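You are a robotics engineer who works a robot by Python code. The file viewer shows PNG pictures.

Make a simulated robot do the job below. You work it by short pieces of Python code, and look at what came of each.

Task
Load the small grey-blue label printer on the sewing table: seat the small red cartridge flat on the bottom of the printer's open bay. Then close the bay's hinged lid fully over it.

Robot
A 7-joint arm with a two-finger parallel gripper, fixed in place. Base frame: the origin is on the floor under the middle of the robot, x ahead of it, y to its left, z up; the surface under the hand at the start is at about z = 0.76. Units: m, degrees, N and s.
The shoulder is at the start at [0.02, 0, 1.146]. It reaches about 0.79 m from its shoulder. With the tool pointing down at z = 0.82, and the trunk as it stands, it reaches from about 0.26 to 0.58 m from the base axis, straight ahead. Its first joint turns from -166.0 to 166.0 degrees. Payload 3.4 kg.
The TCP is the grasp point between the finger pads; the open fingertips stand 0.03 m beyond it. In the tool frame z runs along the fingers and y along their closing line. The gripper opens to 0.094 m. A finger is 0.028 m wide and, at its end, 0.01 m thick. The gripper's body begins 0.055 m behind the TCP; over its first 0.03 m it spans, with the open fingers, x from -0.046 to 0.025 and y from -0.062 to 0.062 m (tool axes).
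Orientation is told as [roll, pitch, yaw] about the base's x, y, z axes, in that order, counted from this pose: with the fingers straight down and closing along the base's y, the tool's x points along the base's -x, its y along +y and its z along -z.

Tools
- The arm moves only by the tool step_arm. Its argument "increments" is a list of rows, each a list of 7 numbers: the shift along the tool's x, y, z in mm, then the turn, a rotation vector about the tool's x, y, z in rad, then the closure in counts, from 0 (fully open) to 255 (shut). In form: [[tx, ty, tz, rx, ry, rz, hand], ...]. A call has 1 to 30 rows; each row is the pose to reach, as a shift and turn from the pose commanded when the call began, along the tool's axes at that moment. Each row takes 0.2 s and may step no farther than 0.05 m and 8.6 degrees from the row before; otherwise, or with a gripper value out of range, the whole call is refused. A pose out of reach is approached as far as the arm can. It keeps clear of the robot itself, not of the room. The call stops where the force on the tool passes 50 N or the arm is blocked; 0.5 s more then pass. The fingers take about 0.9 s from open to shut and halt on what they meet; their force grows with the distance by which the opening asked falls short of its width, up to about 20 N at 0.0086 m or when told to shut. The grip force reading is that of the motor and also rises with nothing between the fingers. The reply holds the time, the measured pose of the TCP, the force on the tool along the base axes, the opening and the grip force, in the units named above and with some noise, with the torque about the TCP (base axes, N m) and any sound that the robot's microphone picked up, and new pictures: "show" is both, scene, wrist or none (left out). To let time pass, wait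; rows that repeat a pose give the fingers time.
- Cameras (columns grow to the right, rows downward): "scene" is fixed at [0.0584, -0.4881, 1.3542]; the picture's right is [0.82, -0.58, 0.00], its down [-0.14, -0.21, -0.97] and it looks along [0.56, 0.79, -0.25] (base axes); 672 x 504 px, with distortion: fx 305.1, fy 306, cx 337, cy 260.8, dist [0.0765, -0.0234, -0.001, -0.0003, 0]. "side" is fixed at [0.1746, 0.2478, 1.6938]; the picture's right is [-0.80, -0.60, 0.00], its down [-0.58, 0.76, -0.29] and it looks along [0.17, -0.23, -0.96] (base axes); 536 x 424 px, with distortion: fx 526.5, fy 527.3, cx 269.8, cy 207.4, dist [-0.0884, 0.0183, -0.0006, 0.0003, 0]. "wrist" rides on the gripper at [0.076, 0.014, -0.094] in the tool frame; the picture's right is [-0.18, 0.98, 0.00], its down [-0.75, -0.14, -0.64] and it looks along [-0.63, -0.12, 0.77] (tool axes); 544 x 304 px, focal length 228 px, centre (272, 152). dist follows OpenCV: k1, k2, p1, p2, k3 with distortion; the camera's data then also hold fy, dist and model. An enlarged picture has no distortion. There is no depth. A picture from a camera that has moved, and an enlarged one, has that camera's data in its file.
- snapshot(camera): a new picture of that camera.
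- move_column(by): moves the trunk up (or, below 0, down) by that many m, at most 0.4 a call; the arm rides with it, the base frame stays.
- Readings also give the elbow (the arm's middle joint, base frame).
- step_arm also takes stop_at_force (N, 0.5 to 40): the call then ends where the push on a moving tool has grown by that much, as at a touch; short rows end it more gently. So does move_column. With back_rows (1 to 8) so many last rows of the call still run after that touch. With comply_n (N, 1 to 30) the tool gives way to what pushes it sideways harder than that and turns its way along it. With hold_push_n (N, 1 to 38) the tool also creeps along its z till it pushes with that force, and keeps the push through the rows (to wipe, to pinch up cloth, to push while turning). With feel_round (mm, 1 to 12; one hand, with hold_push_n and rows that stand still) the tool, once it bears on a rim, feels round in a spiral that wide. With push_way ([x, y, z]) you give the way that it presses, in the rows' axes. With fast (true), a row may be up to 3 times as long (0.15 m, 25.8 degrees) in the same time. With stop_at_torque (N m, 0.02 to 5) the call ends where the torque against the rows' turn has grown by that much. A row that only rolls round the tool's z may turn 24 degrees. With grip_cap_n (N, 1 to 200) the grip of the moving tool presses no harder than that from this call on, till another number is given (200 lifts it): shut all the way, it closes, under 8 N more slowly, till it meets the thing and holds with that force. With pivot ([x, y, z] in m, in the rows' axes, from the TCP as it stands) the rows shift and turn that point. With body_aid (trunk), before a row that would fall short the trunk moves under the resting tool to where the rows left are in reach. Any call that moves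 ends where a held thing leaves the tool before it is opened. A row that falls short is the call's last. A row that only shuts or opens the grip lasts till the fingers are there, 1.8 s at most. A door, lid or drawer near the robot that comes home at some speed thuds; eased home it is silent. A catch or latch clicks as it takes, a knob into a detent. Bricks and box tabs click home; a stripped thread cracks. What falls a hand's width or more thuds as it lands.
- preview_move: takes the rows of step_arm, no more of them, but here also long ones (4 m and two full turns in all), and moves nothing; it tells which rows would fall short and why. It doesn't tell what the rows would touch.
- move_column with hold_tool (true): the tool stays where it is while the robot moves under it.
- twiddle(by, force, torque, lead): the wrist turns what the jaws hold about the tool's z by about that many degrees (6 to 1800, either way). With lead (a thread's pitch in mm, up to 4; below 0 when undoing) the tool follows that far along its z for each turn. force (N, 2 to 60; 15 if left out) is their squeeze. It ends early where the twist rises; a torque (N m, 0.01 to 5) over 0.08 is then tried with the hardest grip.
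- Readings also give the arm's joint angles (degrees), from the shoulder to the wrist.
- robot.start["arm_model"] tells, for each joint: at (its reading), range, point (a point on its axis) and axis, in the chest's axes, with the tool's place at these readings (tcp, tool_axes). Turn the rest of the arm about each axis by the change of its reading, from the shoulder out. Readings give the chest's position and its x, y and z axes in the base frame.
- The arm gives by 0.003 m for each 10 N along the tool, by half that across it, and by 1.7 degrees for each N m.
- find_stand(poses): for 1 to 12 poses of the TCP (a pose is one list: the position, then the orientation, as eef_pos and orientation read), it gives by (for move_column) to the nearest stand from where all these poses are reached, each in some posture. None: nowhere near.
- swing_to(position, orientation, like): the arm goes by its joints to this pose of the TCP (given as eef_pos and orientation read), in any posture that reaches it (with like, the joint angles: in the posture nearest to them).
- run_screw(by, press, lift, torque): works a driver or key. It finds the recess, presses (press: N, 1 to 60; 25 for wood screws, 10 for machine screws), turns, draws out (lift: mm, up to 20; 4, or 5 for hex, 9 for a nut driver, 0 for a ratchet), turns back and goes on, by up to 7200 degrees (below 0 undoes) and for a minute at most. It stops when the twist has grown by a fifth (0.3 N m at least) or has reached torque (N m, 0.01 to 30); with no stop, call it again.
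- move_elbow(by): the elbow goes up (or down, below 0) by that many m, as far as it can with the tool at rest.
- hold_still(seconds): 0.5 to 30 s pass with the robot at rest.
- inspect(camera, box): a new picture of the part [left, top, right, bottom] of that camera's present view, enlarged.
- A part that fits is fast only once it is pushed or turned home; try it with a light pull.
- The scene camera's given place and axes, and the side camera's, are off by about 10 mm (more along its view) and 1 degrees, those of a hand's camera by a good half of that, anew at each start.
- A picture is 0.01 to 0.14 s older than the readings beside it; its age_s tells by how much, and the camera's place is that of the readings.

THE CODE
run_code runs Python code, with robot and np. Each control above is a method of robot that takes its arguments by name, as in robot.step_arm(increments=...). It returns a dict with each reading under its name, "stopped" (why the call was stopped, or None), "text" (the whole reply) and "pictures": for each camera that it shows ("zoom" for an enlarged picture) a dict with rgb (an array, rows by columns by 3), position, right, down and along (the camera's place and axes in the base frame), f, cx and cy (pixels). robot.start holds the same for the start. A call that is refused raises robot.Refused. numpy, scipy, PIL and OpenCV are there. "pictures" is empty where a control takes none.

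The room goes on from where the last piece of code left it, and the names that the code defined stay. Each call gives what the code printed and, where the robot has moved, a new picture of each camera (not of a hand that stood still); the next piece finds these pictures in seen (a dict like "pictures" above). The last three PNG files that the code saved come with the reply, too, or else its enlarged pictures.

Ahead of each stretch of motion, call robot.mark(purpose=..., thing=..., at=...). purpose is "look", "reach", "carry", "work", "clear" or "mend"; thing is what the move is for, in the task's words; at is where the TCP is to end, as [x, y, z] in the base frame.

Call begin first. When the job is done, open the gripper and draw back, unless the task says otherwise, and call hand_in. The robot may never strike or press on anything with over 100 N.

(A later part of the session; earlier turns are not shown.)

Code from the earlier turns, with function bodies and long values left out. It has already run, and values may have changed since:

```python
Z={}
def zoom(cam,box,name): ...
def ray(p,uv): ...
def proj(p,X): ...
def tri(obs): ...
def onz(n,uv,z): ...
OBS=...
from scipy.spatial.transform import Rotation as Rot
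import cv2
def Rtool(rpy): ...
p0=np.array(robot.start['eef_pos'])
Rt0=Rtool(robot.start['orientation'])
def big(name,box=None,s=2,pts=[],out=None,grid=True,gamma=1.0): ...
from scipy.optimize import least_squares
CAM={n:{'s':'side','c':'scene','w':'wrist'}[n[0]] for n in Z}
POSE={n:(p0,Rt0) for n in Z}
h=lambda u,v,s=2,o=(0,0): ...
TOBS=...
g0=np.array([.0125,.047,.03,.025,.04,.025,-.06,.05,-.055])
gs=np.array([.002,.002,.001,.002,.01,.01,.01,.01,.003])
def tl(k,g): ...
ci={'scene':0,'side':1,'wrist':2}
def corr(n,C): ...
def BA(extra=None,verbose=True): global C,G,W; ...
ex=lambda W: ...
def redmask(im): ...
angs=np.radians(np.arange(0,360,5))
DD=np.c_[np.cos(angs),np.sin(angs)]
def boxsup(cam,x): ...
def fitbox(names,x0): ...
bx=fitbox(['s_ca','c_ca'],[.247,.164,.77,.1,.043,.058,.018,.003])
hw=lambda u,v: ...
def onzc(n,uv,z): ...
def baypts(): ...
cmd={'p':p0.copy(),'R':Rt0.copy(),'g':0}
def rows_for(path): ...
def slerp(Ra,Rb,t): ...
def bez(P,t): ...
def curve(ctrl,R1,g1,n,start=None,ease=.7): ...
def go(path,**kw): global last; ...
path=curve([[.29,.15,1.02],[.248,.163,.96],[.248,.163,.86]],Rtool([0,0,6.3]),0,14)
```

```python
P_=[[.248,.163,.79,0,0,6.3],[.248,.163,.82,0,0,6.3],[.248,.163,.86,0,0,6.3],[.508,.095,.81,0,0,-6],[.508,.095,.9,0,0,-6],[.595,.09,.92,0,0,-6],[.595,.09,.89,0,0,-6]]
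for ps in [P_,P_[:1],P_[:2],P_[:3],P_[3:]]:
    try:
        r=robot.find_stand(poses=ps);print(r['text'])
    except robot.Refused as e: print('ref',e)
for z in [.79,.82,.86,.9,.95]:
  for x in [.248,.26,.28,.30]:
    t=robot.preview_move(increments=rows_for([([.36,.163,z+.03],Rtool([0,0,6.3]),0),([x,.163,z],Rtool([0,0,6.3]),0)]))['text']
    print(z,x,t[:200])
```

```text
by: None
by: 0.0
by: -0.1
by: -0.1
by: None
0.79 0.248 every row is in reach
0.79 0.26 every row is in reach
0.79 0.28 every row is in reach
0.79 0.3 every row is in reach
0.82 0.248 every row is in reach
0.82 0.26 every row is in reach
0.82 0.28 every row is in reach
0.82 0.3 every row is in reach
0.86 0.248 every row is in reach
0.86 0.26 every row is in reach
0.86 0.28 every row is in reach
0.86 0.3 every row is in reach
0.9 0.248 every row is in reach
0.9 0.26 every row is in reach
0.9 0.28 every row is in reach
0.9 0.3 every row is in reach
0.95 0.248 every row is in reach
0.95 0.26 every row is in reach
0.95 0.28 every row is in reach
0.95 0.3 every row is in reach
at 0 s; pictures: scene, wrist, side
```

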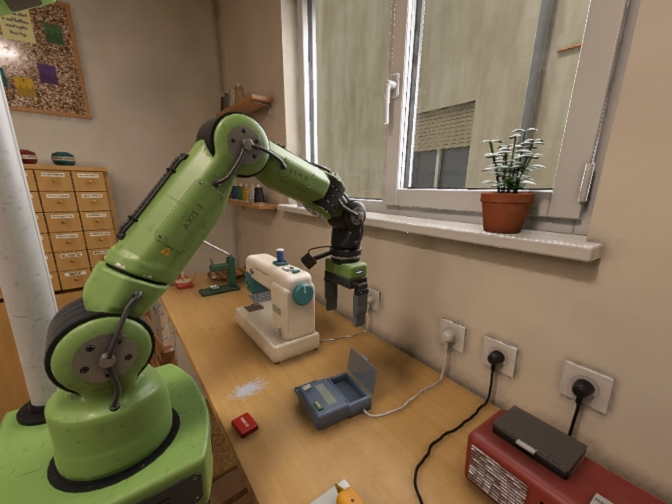

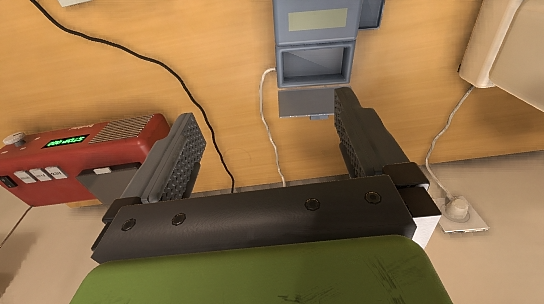

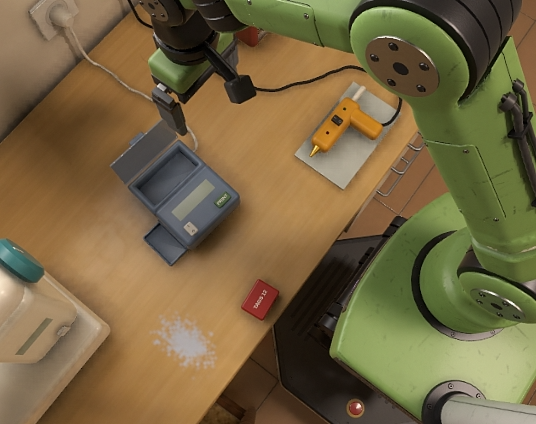

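```python
Rg=Rtool([0,0,6.3])
for ctrl in [[[.34,.15,.98],[.30,.167,.90],[.27,.165,.85]],[[.32,.15,1.0],[.27,.165,.92],[.26,.164,.85]],[[.29,.15,1.02],[.248,.163,.96],[.248,.163,.86]],[[.36,.16,.92],[.28,.166,.84]],[[.36,.163,.9],[.248,.163,.85]]]:
    path=curve(ctrl,Rg,0,14)
    p2=curve([[.248,.163,.79]],Rg,0,5,start=path[-1])
    p3=curve([[.248,.163,.84],[.35,.14,.88],[.49,.1,.88]],Rtool([0,0,-6]),0,11,start=p2[-1])
    print(ctrl,robot.preview_move(increments=rows_for(path+p2+p3))['text'])
for ps in [[.508,.095,.81,0,0,-6],[.595,.09,.92,0,0,-6],[.595,.09,.89,0,0,-6],[.585,.09,.91,0,-15,-6],[.585,.09,.89,0,-15,-6],[.58,.05,.91,0,0,-6]]:
    print(ps,robot.find_stand(poses=[ps])['text'],robot.preview_move(increments=rows_for(curve([ps[:3]],Rtool(ps[3:]),0,14)))['text'])
```

```text
[[0.34, 0.15, 0.98], [0.3, 0.167, 0.9], [0.27, 0.165, 0.85]] would fall short: row 19 (row 19: the arm would meet the robot's body; short by 0.006 m and 0.0 degrees; another posture of the arm reaches the last pose; with body_aid the robot looks for a place from which the rows are in reach)
[[0.32, 0.15, 1.0], [0.27, 0.165, 0.92], [0.26, 0.164, 0.85]] would fall short: row 19 (row 19: the arm would meet the robot's body; short by 0.008 m and 0.0 degrees; another posture of the arm reaches the last pose; with body_aid the robot looks for a place from which the rows are in reach)
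[[0.29, 0.15, 1.02], [0.248, 0.163, 0.96], [0.248, 0.163, 0.86]] would fall short: row 13, 14, 15, 16, 17, 18, 19, 20 (row 13: the arm would meet the robot's body; short by 0.007 m and 0.0 degrees; another posture of the arm reaches the last pose; with body_aid the robot looks for a place from which the rows are in reach)
[[0.36, 0.16, 0.92], [0.28, 0.166, 0.84]] would fall short: row 19 (row 19: the arm would meet the robot's body; short by 0.004 m and 0.0 degrees; another posture of the arm reaches the last pose; with body_aid the robot looks for a place from which the rows are in reach)
[[0.36, 0.163, 0.9], [0.248, 0.163, 0.85]] would fall short: row 15, 16, 17, 18, 19, 20 (row 15: the arm would meet the robot's body; short by 0.006 m and 0.0 degrees; another posture of the arm reaches the last pose; with body_aid the robot looks for a place from which the rows are in reach)
[0.508, 0.095, 0.81, 0, 0, -6] by: -0.1 every row is in reach
[0.595, 0.09, 0.92, 0, 0, -6] by: None every row is in reach
[0.595, 0.09, 0.89, 0, 0, -6] by: None every row is in reach
[0.585, 0.09, 0.91, 0, -15, -6] by: 0.0 every row is in reach
[0.585, 0.09, 0.89, 0, -15, -6] by: 0.0 every row is in reach
[0.58, 0.05, 0.91, 0, 0, -6] by: None every row is in reach
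at 0 s; pictures: scene, wrist, side
```

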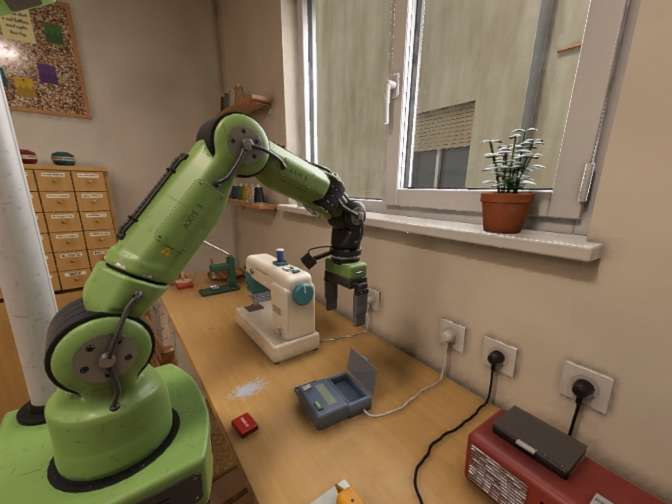

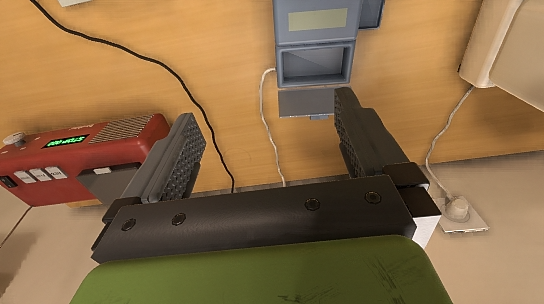

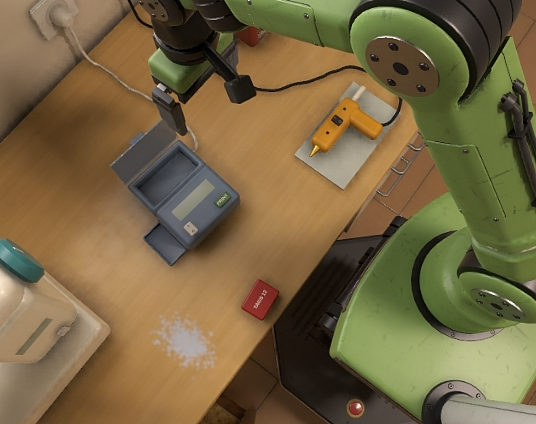

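```python
P_=[[.248,.163,.79,0,0,6.3],[.248,.163,.82,0,0,6.3],[.248,.163,.86,0,0,6.3],[.508,.095,.81,0,0,-6],[.508,.095,.9,0,0,-6],[.585,.09,.92,0,-10,-6],[.585,.09,.89,0,-10,-6]]
print(robot.find_stand(poses=P_)['text'])
P_[0]=[.243,.16,.788,0,0,6.3];print(robot.find_stand(poses=P_)['text'])
P_[0]=[.238,.16,.788,0,0,6.3];print(robot.find_stand(poses=P_)['text'])
zoom('scene',[0,300,280,504],'c_tr');CAM['c_tr']='scene'
zoom('side',[230,130,536,424],'s_tr');CAM['s_tr']='side'
for uv in [(536,58),(272,421)]: print(onzc('s_ca',uv,.762))
```

```text
by: -0.1
by: -0.1
by: None
c_tr (506, 672, 3) {'position': array([ 0.0584, -0.4881,  1.3542]), 'right': array([ 0.8169, -0.5768,  0.    ]), 'down': array([-0.145 , -0.2053, -0.9679]), 'along': array([ 0.5583,  0.7906, -0.2513]), 'f': 776.6, 'cx': 811.7, 'cy': -92.6, 'age_s': 0.098}
s_tr (421, 536, 3) {'position': array([0.1746, 0.2478, 1.6938]), 'right': array([-0.7982, -0.6024,  0.    ]), 'down': array([-0.5768,  0.7642, -0.2885]), 'along': array([ 0.1738, -0.2303, -0.9575]), 'f': 730.1, 'cx': 136.8, 'cy': 109.5, 'age_s': 0.082}
[0.2083 0.0682 0.762 ]
[0.2055 0.2169 0.762 ]
at 0 s; pictures: scene, wrist, side, c_tr.png, s_tr.png
```

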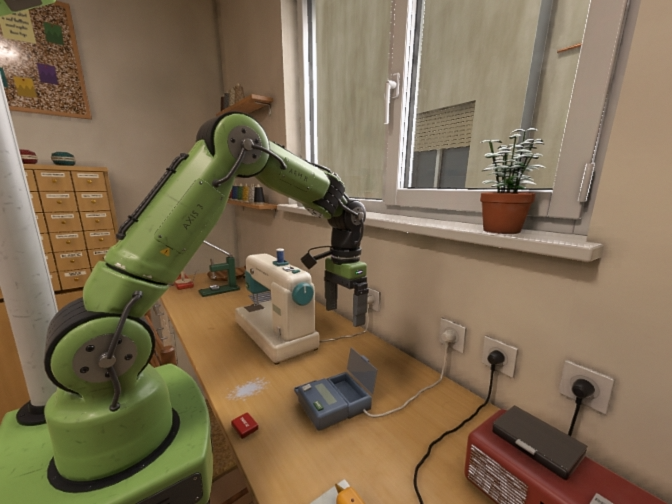

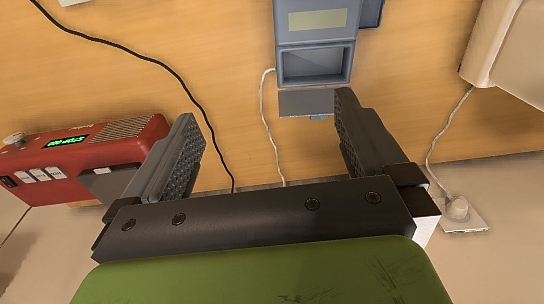

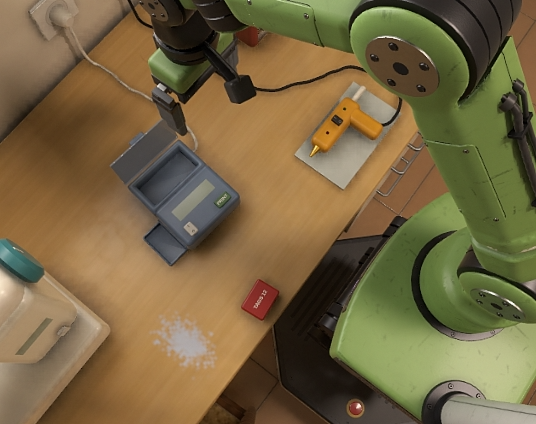

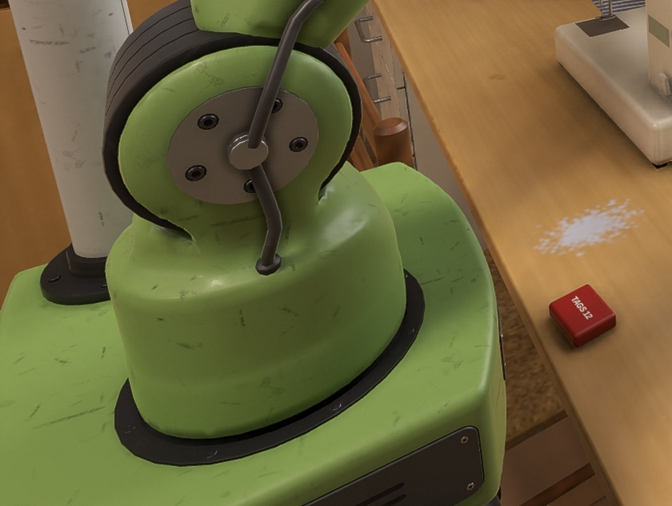

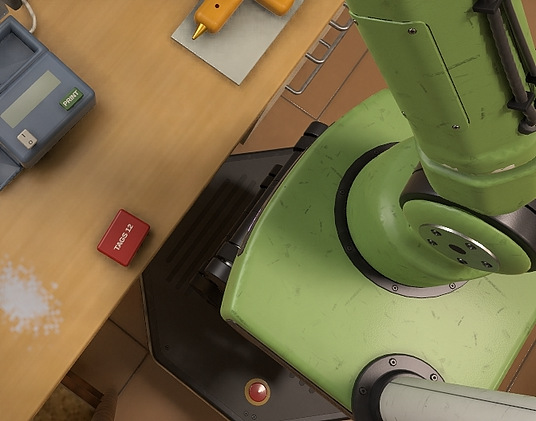

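```python
print([onzc('s_tr',uv,.98) for uv in [(222,315),(262,205),(322,125)]])
assert max(onzc('s_tr',uv,.98)[0] for uv in [(222,315),(262,205),(322,125)])<.18
robot.mark(purpose='reach',thing='small red cartridge',at=[.248,.163,.795])
r=robot.move_column(by=-0.1);last=r;print(r['text'])
cmd['p']=np.array(r['eef_pos']);cmd['R']=Rtool(r['orientation'])
def zoom2(cam,box,name):
    r=robot.inspect(camera=cam,box=box);p=r['pictures']['zoom'];Z[name]=p;CAM[name]=cam
    POSE[name]=(np.array(last['eef_pos']),Rtool(last['orientation']))
    return p
zoom2('wrist',[240,0,420,120],'w2');big('w2',gamma=.7)
```

```text
[array([0.1152, 0.1832, 0.98  ]), array([0.1446, 0.0761, 0.98  ]), array([ 0.1432, -0.0272,  0.98  ])]
t: 1.8
eef_pos: [0.4491, 0.0293, 0.9838]
orientation: [-0.1, 0.0, 0.0]
wrist_force: [-1.2, -0.2, 0.4]
moment: [0.01, -0.02, 0.01]
grip_width: 0.0941
grasp_force: 0.0
joint angles: [-3.9, 31.1, -0.3, 92.5, -0.2, 56.3, 3.8]
elbow: [0.2171, 0.0128, 1.3046]
trunk travel left (down, up): [-0.165, 0.22]
chest position: [0.0009, 0.0012, 1.0459]
chest axes: [[1.0, 0.0, -0.0015], [0.0, 1.0, -0.0008], [0.0015, 0.0008, 1.0]]
at 2 s; pictures: scene, wrist, side, w2_b.png
```

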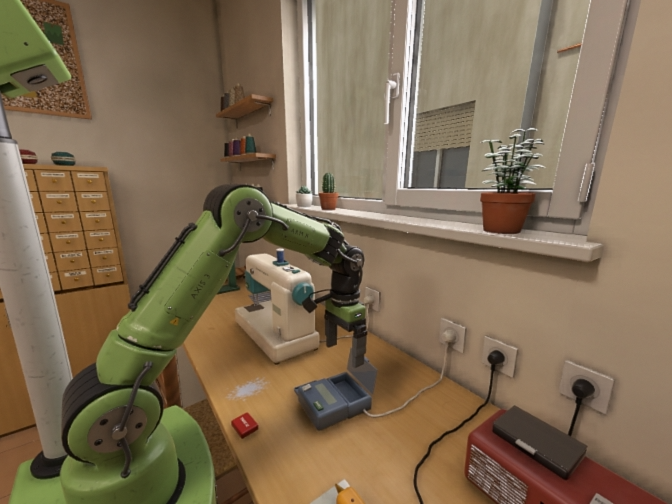

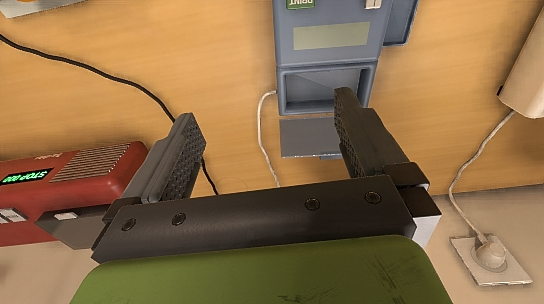

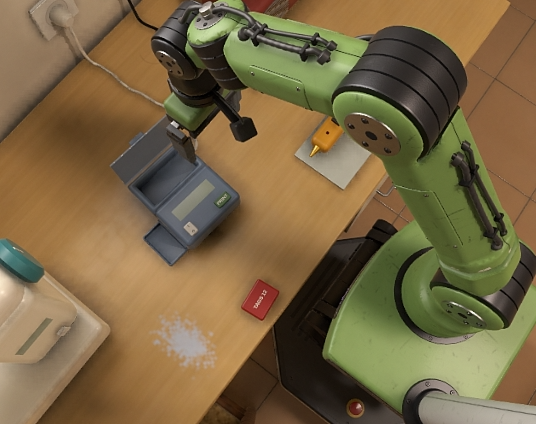

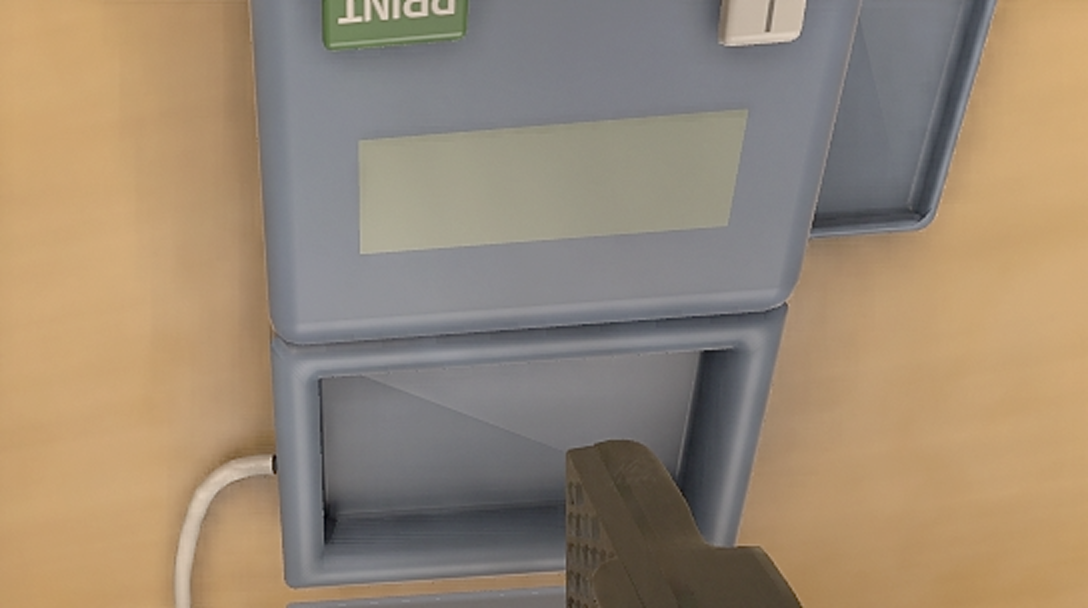

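```python
for k,uv in {'disp_fr':(360,254),'disp_nr':(358,141),'disp_nl':(748,109),'disp_fl':(728,225)}.items(): OBS[k].append(('w2',h(*uv)))
zoom2('wrist',[250,70,400,170],'w2l');big('w2l',gamma=.7)
zoom2('scene',[310,295,385,375],'c2g');big('c2g',gamma=.7)
zoom2('side',[150,80,250,175],'s2g');big('s2g',gamma=.7)
for ctrl in [[[.32,.15,.97],[.26,.165,.92],[.252,.164,.845]],[[.29,.15,.98],[.248,.163,.93],[.248,.163,.845]]]:
    path=curve(ctrl,Rg,0,12)
    p2=curve([[.246,.163,.79]],Rg,0,5,start=path[-1])
    p3=curve([[.248,.163,.84],[.35,.14,.88],[.49,.1,.88]],Rtool([0,0,-6]),0,11,start=p2[-1])
    print(ctrl,robot.preview_move(increments=rows_for(path+p2+p3))['text'])
```

```text
[[0.32, 0.15, 0.97], [0.26, 0.165, 0.92], [0.252, 0.164, 0.845]] every row is in reach
[[0.29, 0.15, 0.98], [0.248, 0.163, 0.93], [0.248, 0.163, 0.845]] every row is in reach
at 2 s; pictures: scene, wrist, side, w2l_b.png, c2g_b.png, s2g_b.png
```

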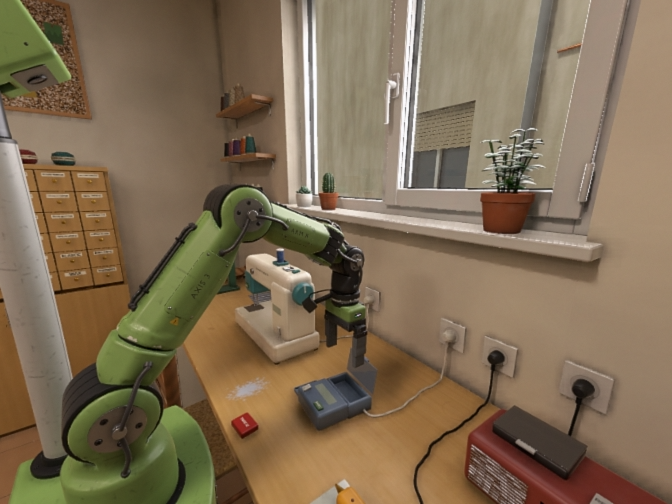

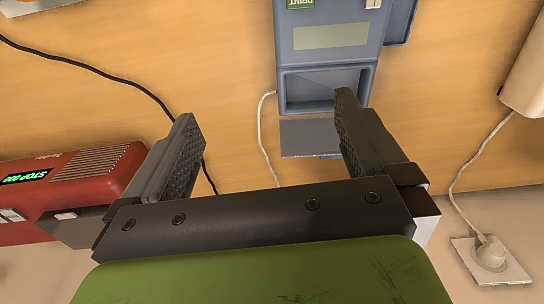

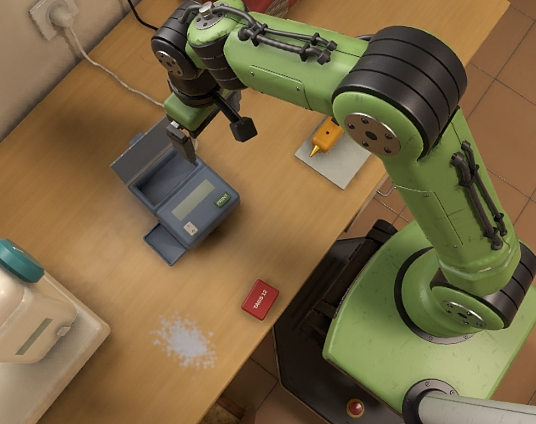

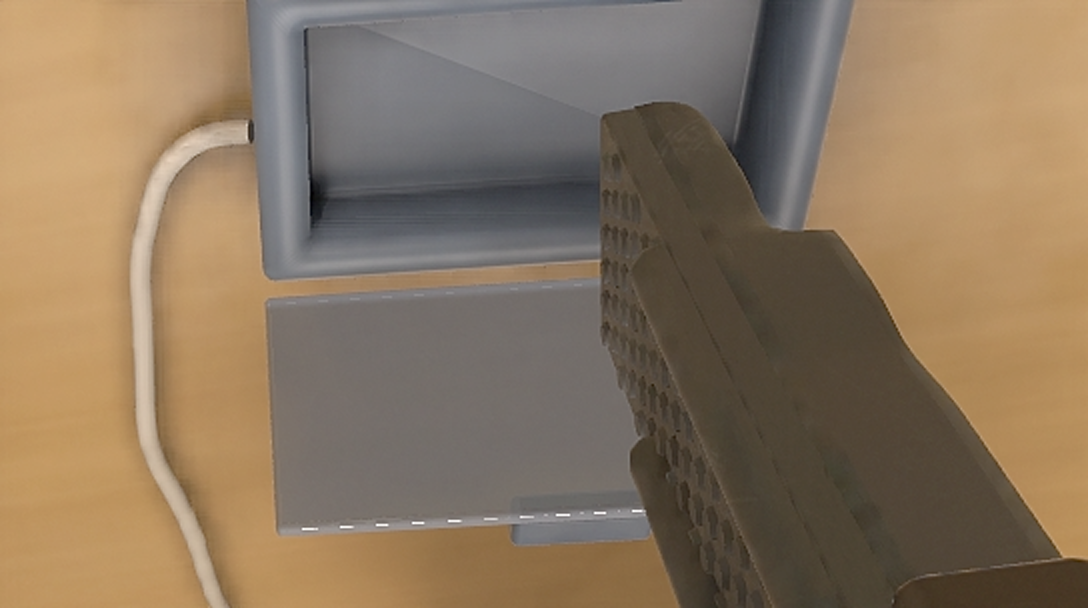

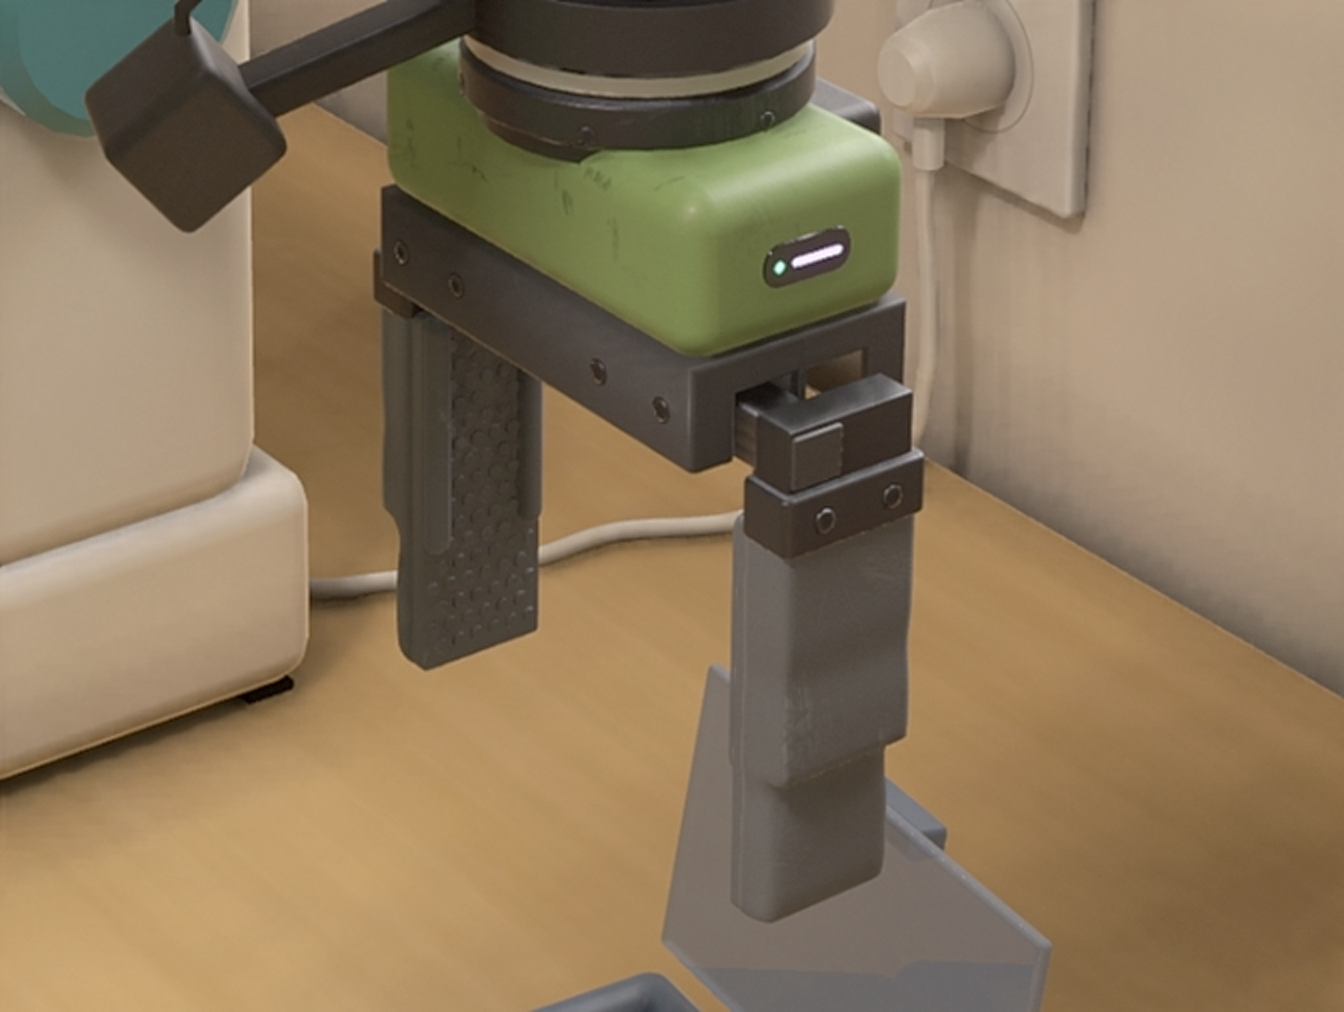

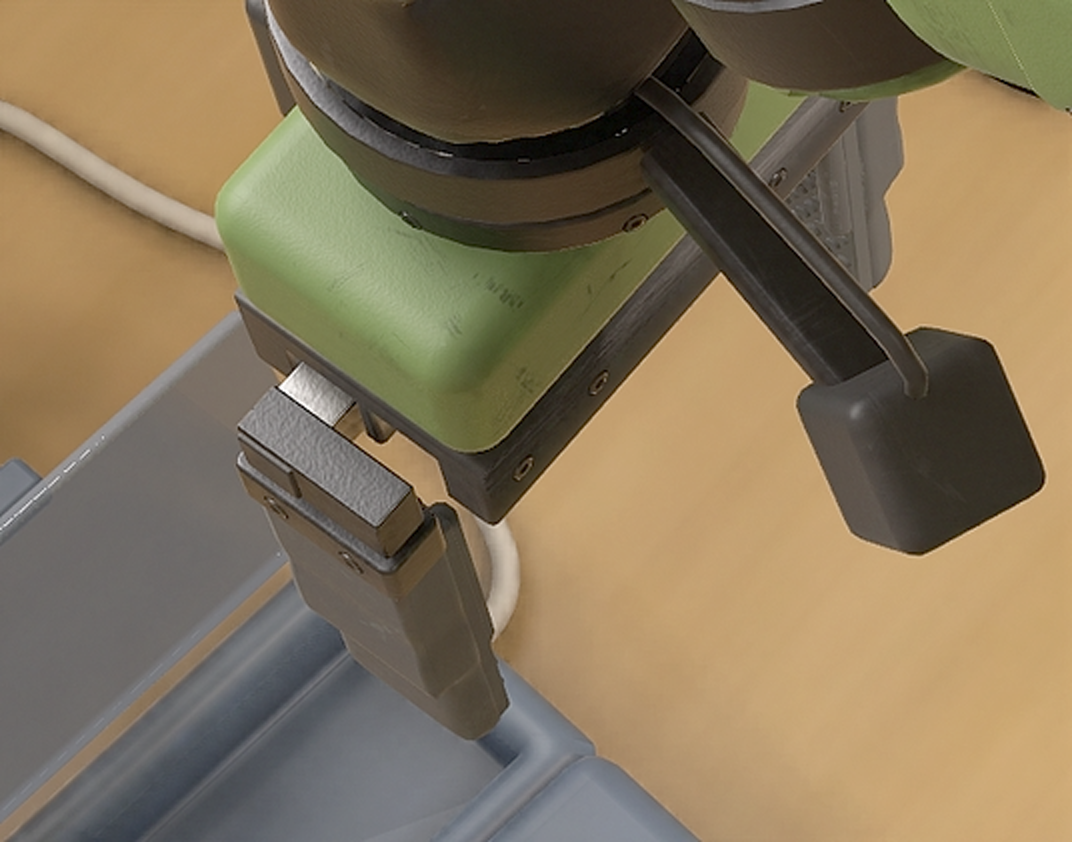

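```python
OBS['lid_br'].append(('w2l',h(266,298)));OBS['lid_tr'].append(('w2l',h(278,533)));OBS['floor_fr'].append(('w2l',h(316,202)))
TOBS+=[('c2g','so+',h(401,252)),('c2g','si+',h(456,285)),('c2g','si-',h(598,371)),('c2g','so-',h(661,409)),('c2g','bc-',h(693,472)),('c2g','tip++',h(427,670)),('c2g','tip+-',h(538,628)),('c2g','tip-+',h(732,902)),
('s2g','so+',h(524,468)),('s2g','si+',h(598,383)),('s2g','si-',h(778,180)),('s2g','bc+',h(494,526)),('s2g','tip++',h(510,708))]
BA(ex)
bx=fitbox(['s_ca','c_ca'],bx)
robot.mark(purpose='reach',thing='small red cartridge',at=[float(bx[0]),float(bx[1]),.797])
assert abs(bx[0]-.248)<.006 and abs(bx[1]-.163)<.006
go(curve([[.31,.14,.975],[bx[0]+.005,bx[1],.92],[bx[0]+.001,bx[1],.842]],Rg,35,12))
zoom2('wrist',[170,10,370,160],'w3');big('w3',gamma=.8)
zoom2('scene',[195,345,295,445],'c3');big('c3',gamma=.7)
zoom2('side',[205,255,315,365],'s3');big('s3',gamma=.7)
```

```text
cost 29.15863958704009
[[-0.006   0.0037 -0.0187  0.0078  0.0122 -0.0014]
 [ 0.0027  0.0077 -0.0082  0.0028  0.0052 -0.0137]
 [ 0.0053  0.0041 -0.0185  0.0001  0.0101 -0.0039]] [ 0.0139  0.0489  0.0305  0.0246  0.0401  0.0221 -0.0648  0.0481 -0.0564]
disp_fr [0.4519 0.0613 0.8027] [0.0007 0.0006 0.0014]
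disp_nr [0.4278 0.0637 0.8026] [0.0006 0.0006 0.0014]
disp_nl [0.4366 0.1499 0.8027] [0.0007 0.0008 0.0014]
disp_fl [0.4607 0.1476 0.8027] [0.0007 0.0008 0.0014]
lid_tl [0.5737 0.1586 0.8715] [0.001  0.001  0.0014]
lid_tr [0.5603 0.0274 0.8714] [0.0009 0.0006 0.0013]
lid_bl [0.5602 0.1599 0.8008] [0.001  0.001  0.0015]
lid_br [0.5467 0.029  0.8007] [0.0009 0.0007 0.0015]
floor_fl [0.5456 0.1485 0.7751] [0.0012 0.0012 0.0019]
floor_fr [0.5357 0.0443 0.7745] [0.0016 0.0008 0.0036]
  res w_gr tip+- [-0.  -2.1]
  res c_gr bc+ [-1.7 -0.2]
  res s_gr tip++ [ 0.7 -2.1]
  res c2g bc- [-2.   0.2]
  res s2g tip++ [ 0.1 -1.8]
  res w2l lid_tr [-0.2 -2.1]
  res w2l floor_fr [-0.1 -1.8]
[ 0.2437  0.1687  0.7651  0.1119  0.0449  0.0602  0.0158  0.0036  0.7009
  0.7916  0.6306 -0.1749] 6.41137772200977 0.6746881707986325
t: 5.1
eef_pos: [0.2451, 0.1679, 0.8433]
orientation: [0.0, 0.1, 6.2]
wrist_force: [-0.6, 0.2, -0.4]
moment: [0.0, -0.04, 0.0]
grip_width: 0.0831
grasp_force: 0.1
joint angles: [-27.2, 33.7, 13.7, 137.8, 7.6, 9.0, 31.4]
elbow: [0.1988, 0.099, 1.2961]
joints allow a turn about the tool's z of: [140.0, -200.0]
trunk travel left (down, up): [-0.165, 0.22]
chest position: [-0.0001, 0.0011, 1.0464]
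chest axes: [[1.0, 0.0, -0.0011], [0.0, 1.0, -0.0013], [0.0011, 0.0013, 1.0]]
at 5 s; pictures: scene, wrist, side, w3_b.png, c3_b.png, s3_b.png
```

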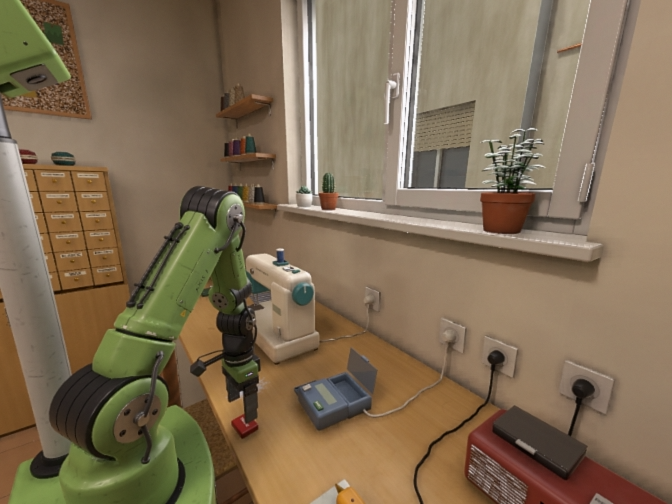

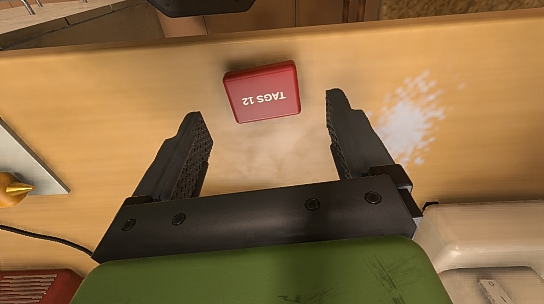

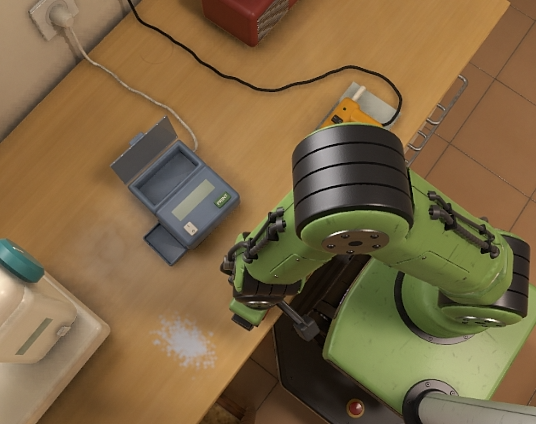

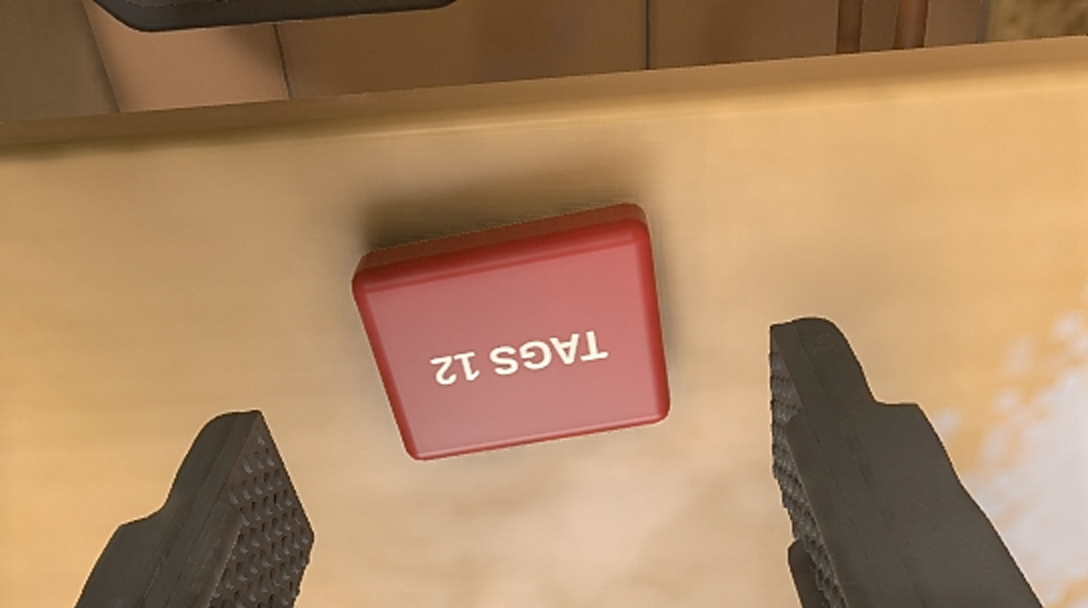

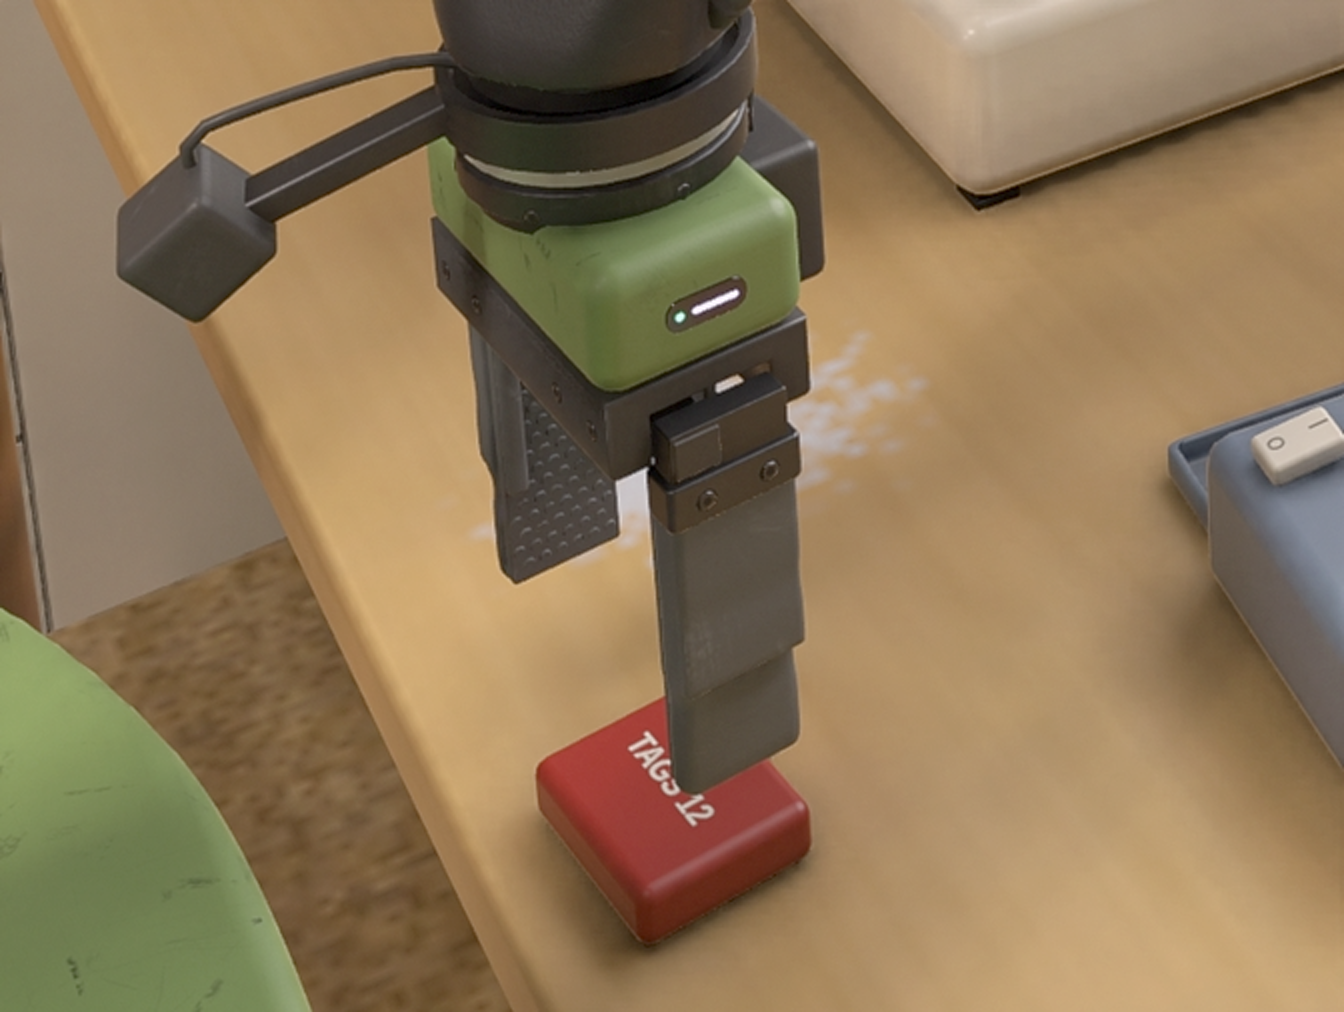

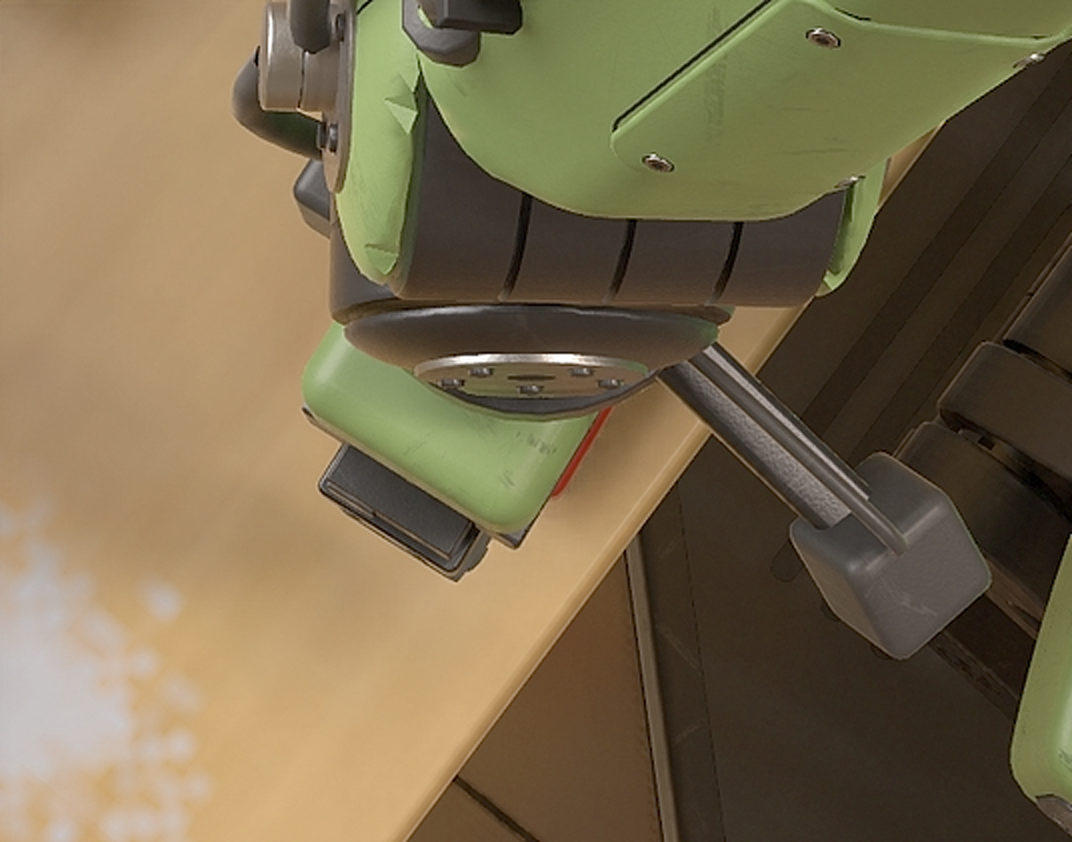

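```python
def textc(n,box):
    im=Z[n]['rgb'].astype(float)[box[1]:box[3],box[0]:box[2]]
    g=im[...,1];thr=(np.median(g)+np.percentile(g,98))/2
    hull=redmask(Z[n]['rgb']);m=np.zeros(Z[n]['rgb'].shape[:2],np.uint8);cv2.fillConvexPoly(m,hull.astype(np.int32),1);m=cv2.erode(m,np.ones((21,21)))
    mm=m[box[1]:box[3],box[0]:box[2]]>0
    thr=(np.median(g[mm])+np.percentile(g[mm],98))/2
    ys,xs=np.nonzero((g>thr)&mm)
    P=np.array([onzc(n,(x+box[0],y+box[1]),.773) for x,y in zip(xs,ys)]).mean(0)
    return tuple(proj(corr(n,C),P)),P
o=[]
for n,b in [('s_ca',[225,148,312,265]),('c_ca',[255,168,355,280]),('w3',[208,160,310,198])]:
    uv,P=textc(n,b);print(n,uv,P);o.append((n,uv))
OBS['text']=o
TOBS+=[('c3','so+',h(446,269)),('c3','si+',h(477,303)),('c3','si-',h(557,392)),('c3','so-',h(593,431)),('c3','bc-',h(613,482)),('s3','bc+',h(516,548))]
BA(ex)
bx=fitbox(['s_ca','c_ca','w3'],bx)
baypts()
```

```text
s_ca (np.float64(267.85622117253604), np.float64(207.20012791950137)) [0.2431 0.1698 0.773 ]
c_ca (np.float64(303.78496027263543), np.float64(222.6381023985125)) [0.2439 0.1698 0.773 ]
w3 (np.float64(260.22564925938514), np.float64(178.27215273593853)) [0.2481 0.1677 0.773 ]
cost 48.69757918992801
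[[-0.0097  0.0021 -0.0076  0.0026  0.0175 -0.003 ]
 [ 0.0015  0.0047  0.0054  0.0022  0.0047 -0.0119]
 [ 0.0054  0.0039 -0.0159 -0.0001  0.0068 -0.0031]] [ 0.0137  0.0479  0.0304  0.0247  0.0392  0.0216 -0.0639  0.047  -0.0555]
disp_fr [0.4523 0.0602 0.8048] [0.0006 0.0005 0.0013]
disp_nr [0.4285 0.0626 0.8048] [0.0006 0.0005 0.0012]
disp_nl [0.4374 0.1474 0.8048] [0.0006 0.0006 0.0013]
disp_fl [0.4612 0.1451 0.8047] [0.0007 0.0006 0.0013]
lid_tl [0.5725 0.1555 0.8727] [0.0008 0.0007 0.0013]
lid_tr [0.5593 0.0266 0.8727] [0.0008 0.0006 0.0013]
lid_bl [0.5596 0.157  0.8026] [0.0009 0.0008 0.0014]
lid_br [0.546  0.028  0.8026] [0.0008 0.0006 0.0014]
floor_fl [0.5456 0.1461 0.7766] [0.0011 0.0011 0.0018]
floor_fr [0.5356 0.043  0.7755] [0.0016 0.0007 0.0035]
text [0.2472 0.1673 0.7758] [0.0005 0.0004 0.0012]
  res w_gr tip+- [ 0.4 -2.4]
  res c_gr tip++ [-1.1 -2.1]
  res c_gr tip+- [ 0.6 -3.1]
  res c_gr so+ [ 0.9 -1.5]
  res c_gr si+ [ 1.3 -1.5]
  res c_gr si- [ 1.1 -1.6]
  res c_gr bc- [-1.1 -2.5]
  res c_gr bc+ [-1.6 -1.9]
  res s_gr so+ [-0.9 -2.2]
  res s_gr so- [-0.4 -2.1]
  res s_gr tip++ [-0.2 -2.6]
  res c2g so+ [-0.   2.7]
  res c2g si+ [-0.4  2.7]
  res c2g si- [-0.3  2.9]
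  res c2g so- [-0.7  2.8]
  res c2g bc- [-2.9  2.4]
  res c2g tip++ [-1.7  2.3]
  res c2g tip+- [-0.4  2.3]
  res c2g tip-+ [-0.3  1.6]
  res s2g so+ [0.1 2.1]
  res s2g si+ [0.4 2.6]
  res s2g si- [-0.2  3.3]
  res s2g bc+ [2.1 3.2]
  res c3 si- [2.1 0.1]
  res c3 so- [ 1.7 -0.5]
[ 0.2466  0.166   0.7689  0.1103  0.0441  0.0593  0.0154  0.0034 -2.3739
 -0.3577  2.3948  1.744   1.5466 -0.3283] 6.319414487663085 0.6758995556036229
nr s_bay [0.4805 0.0493 0.8018]
nl s_bay [0.4928 0.1523 0.8018]
fl s_bay [0.5422 0.1473 0.8018]
nr c_bay [0.4781 0.0417 0.8018]
fr c_bay [0.531  0.0347 0.8018]
nl c_bay [0.49   0.1457 0.8018]
nr w_bay [0.4817 0.0462 0.8018]
nl w_bay [0.493  0.1503 0.8018]
fr w_bay [0.5331 0.0407 0.8018]
at 5 s; pictures: none, as the robot has not moved
```

```python
pg=np.array([.2467,.1672,.7938])
robot.mark(purpose='reach',thing='small red cartridge',at=pg.tolist())
path=curve([[.2467,.1672,.82],pg],Rg,50,6)+[(pg,Rg,255)]
go(path)
zoom2('wrist',[170,30,370,180],'w4');big('w4',gamma=.8)
zoom2('scene',[210,385,285,450],'c4');big('c4',gamma=.7)
```

```text
t: 7.9
eef_pos: [0.247, 0.1666, 0.7936]
orientation: [0.0, 0.2, 6.3]
wrist_force: [-0.3, -1.1, 1.2]
moment: [0.01, 0.01, -0.03]
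grip_width: 0.0592
grasp_force: 19.5
joint angles: [-27.8, 43.9, 12.6, 136.7, 8.5, 0.2, 30.7]
elbow: [0.2353, 0.1236, 1.2558]
joints allow a turn about the tool's z of: [140.0, -200.0]
trunk travel left (down, up): [-0.165, 0.22]
chest position: [0.0001, 0.0011, 1.0463]
chest axes: [[1.0, 0.0, -0.0012], [0.0, 1.0, -0.0014], [0.0012, 0.0014, 1.0]]
at 8 s; pictures: scene, wrist, side, w4_b.png, c4_b.png
```

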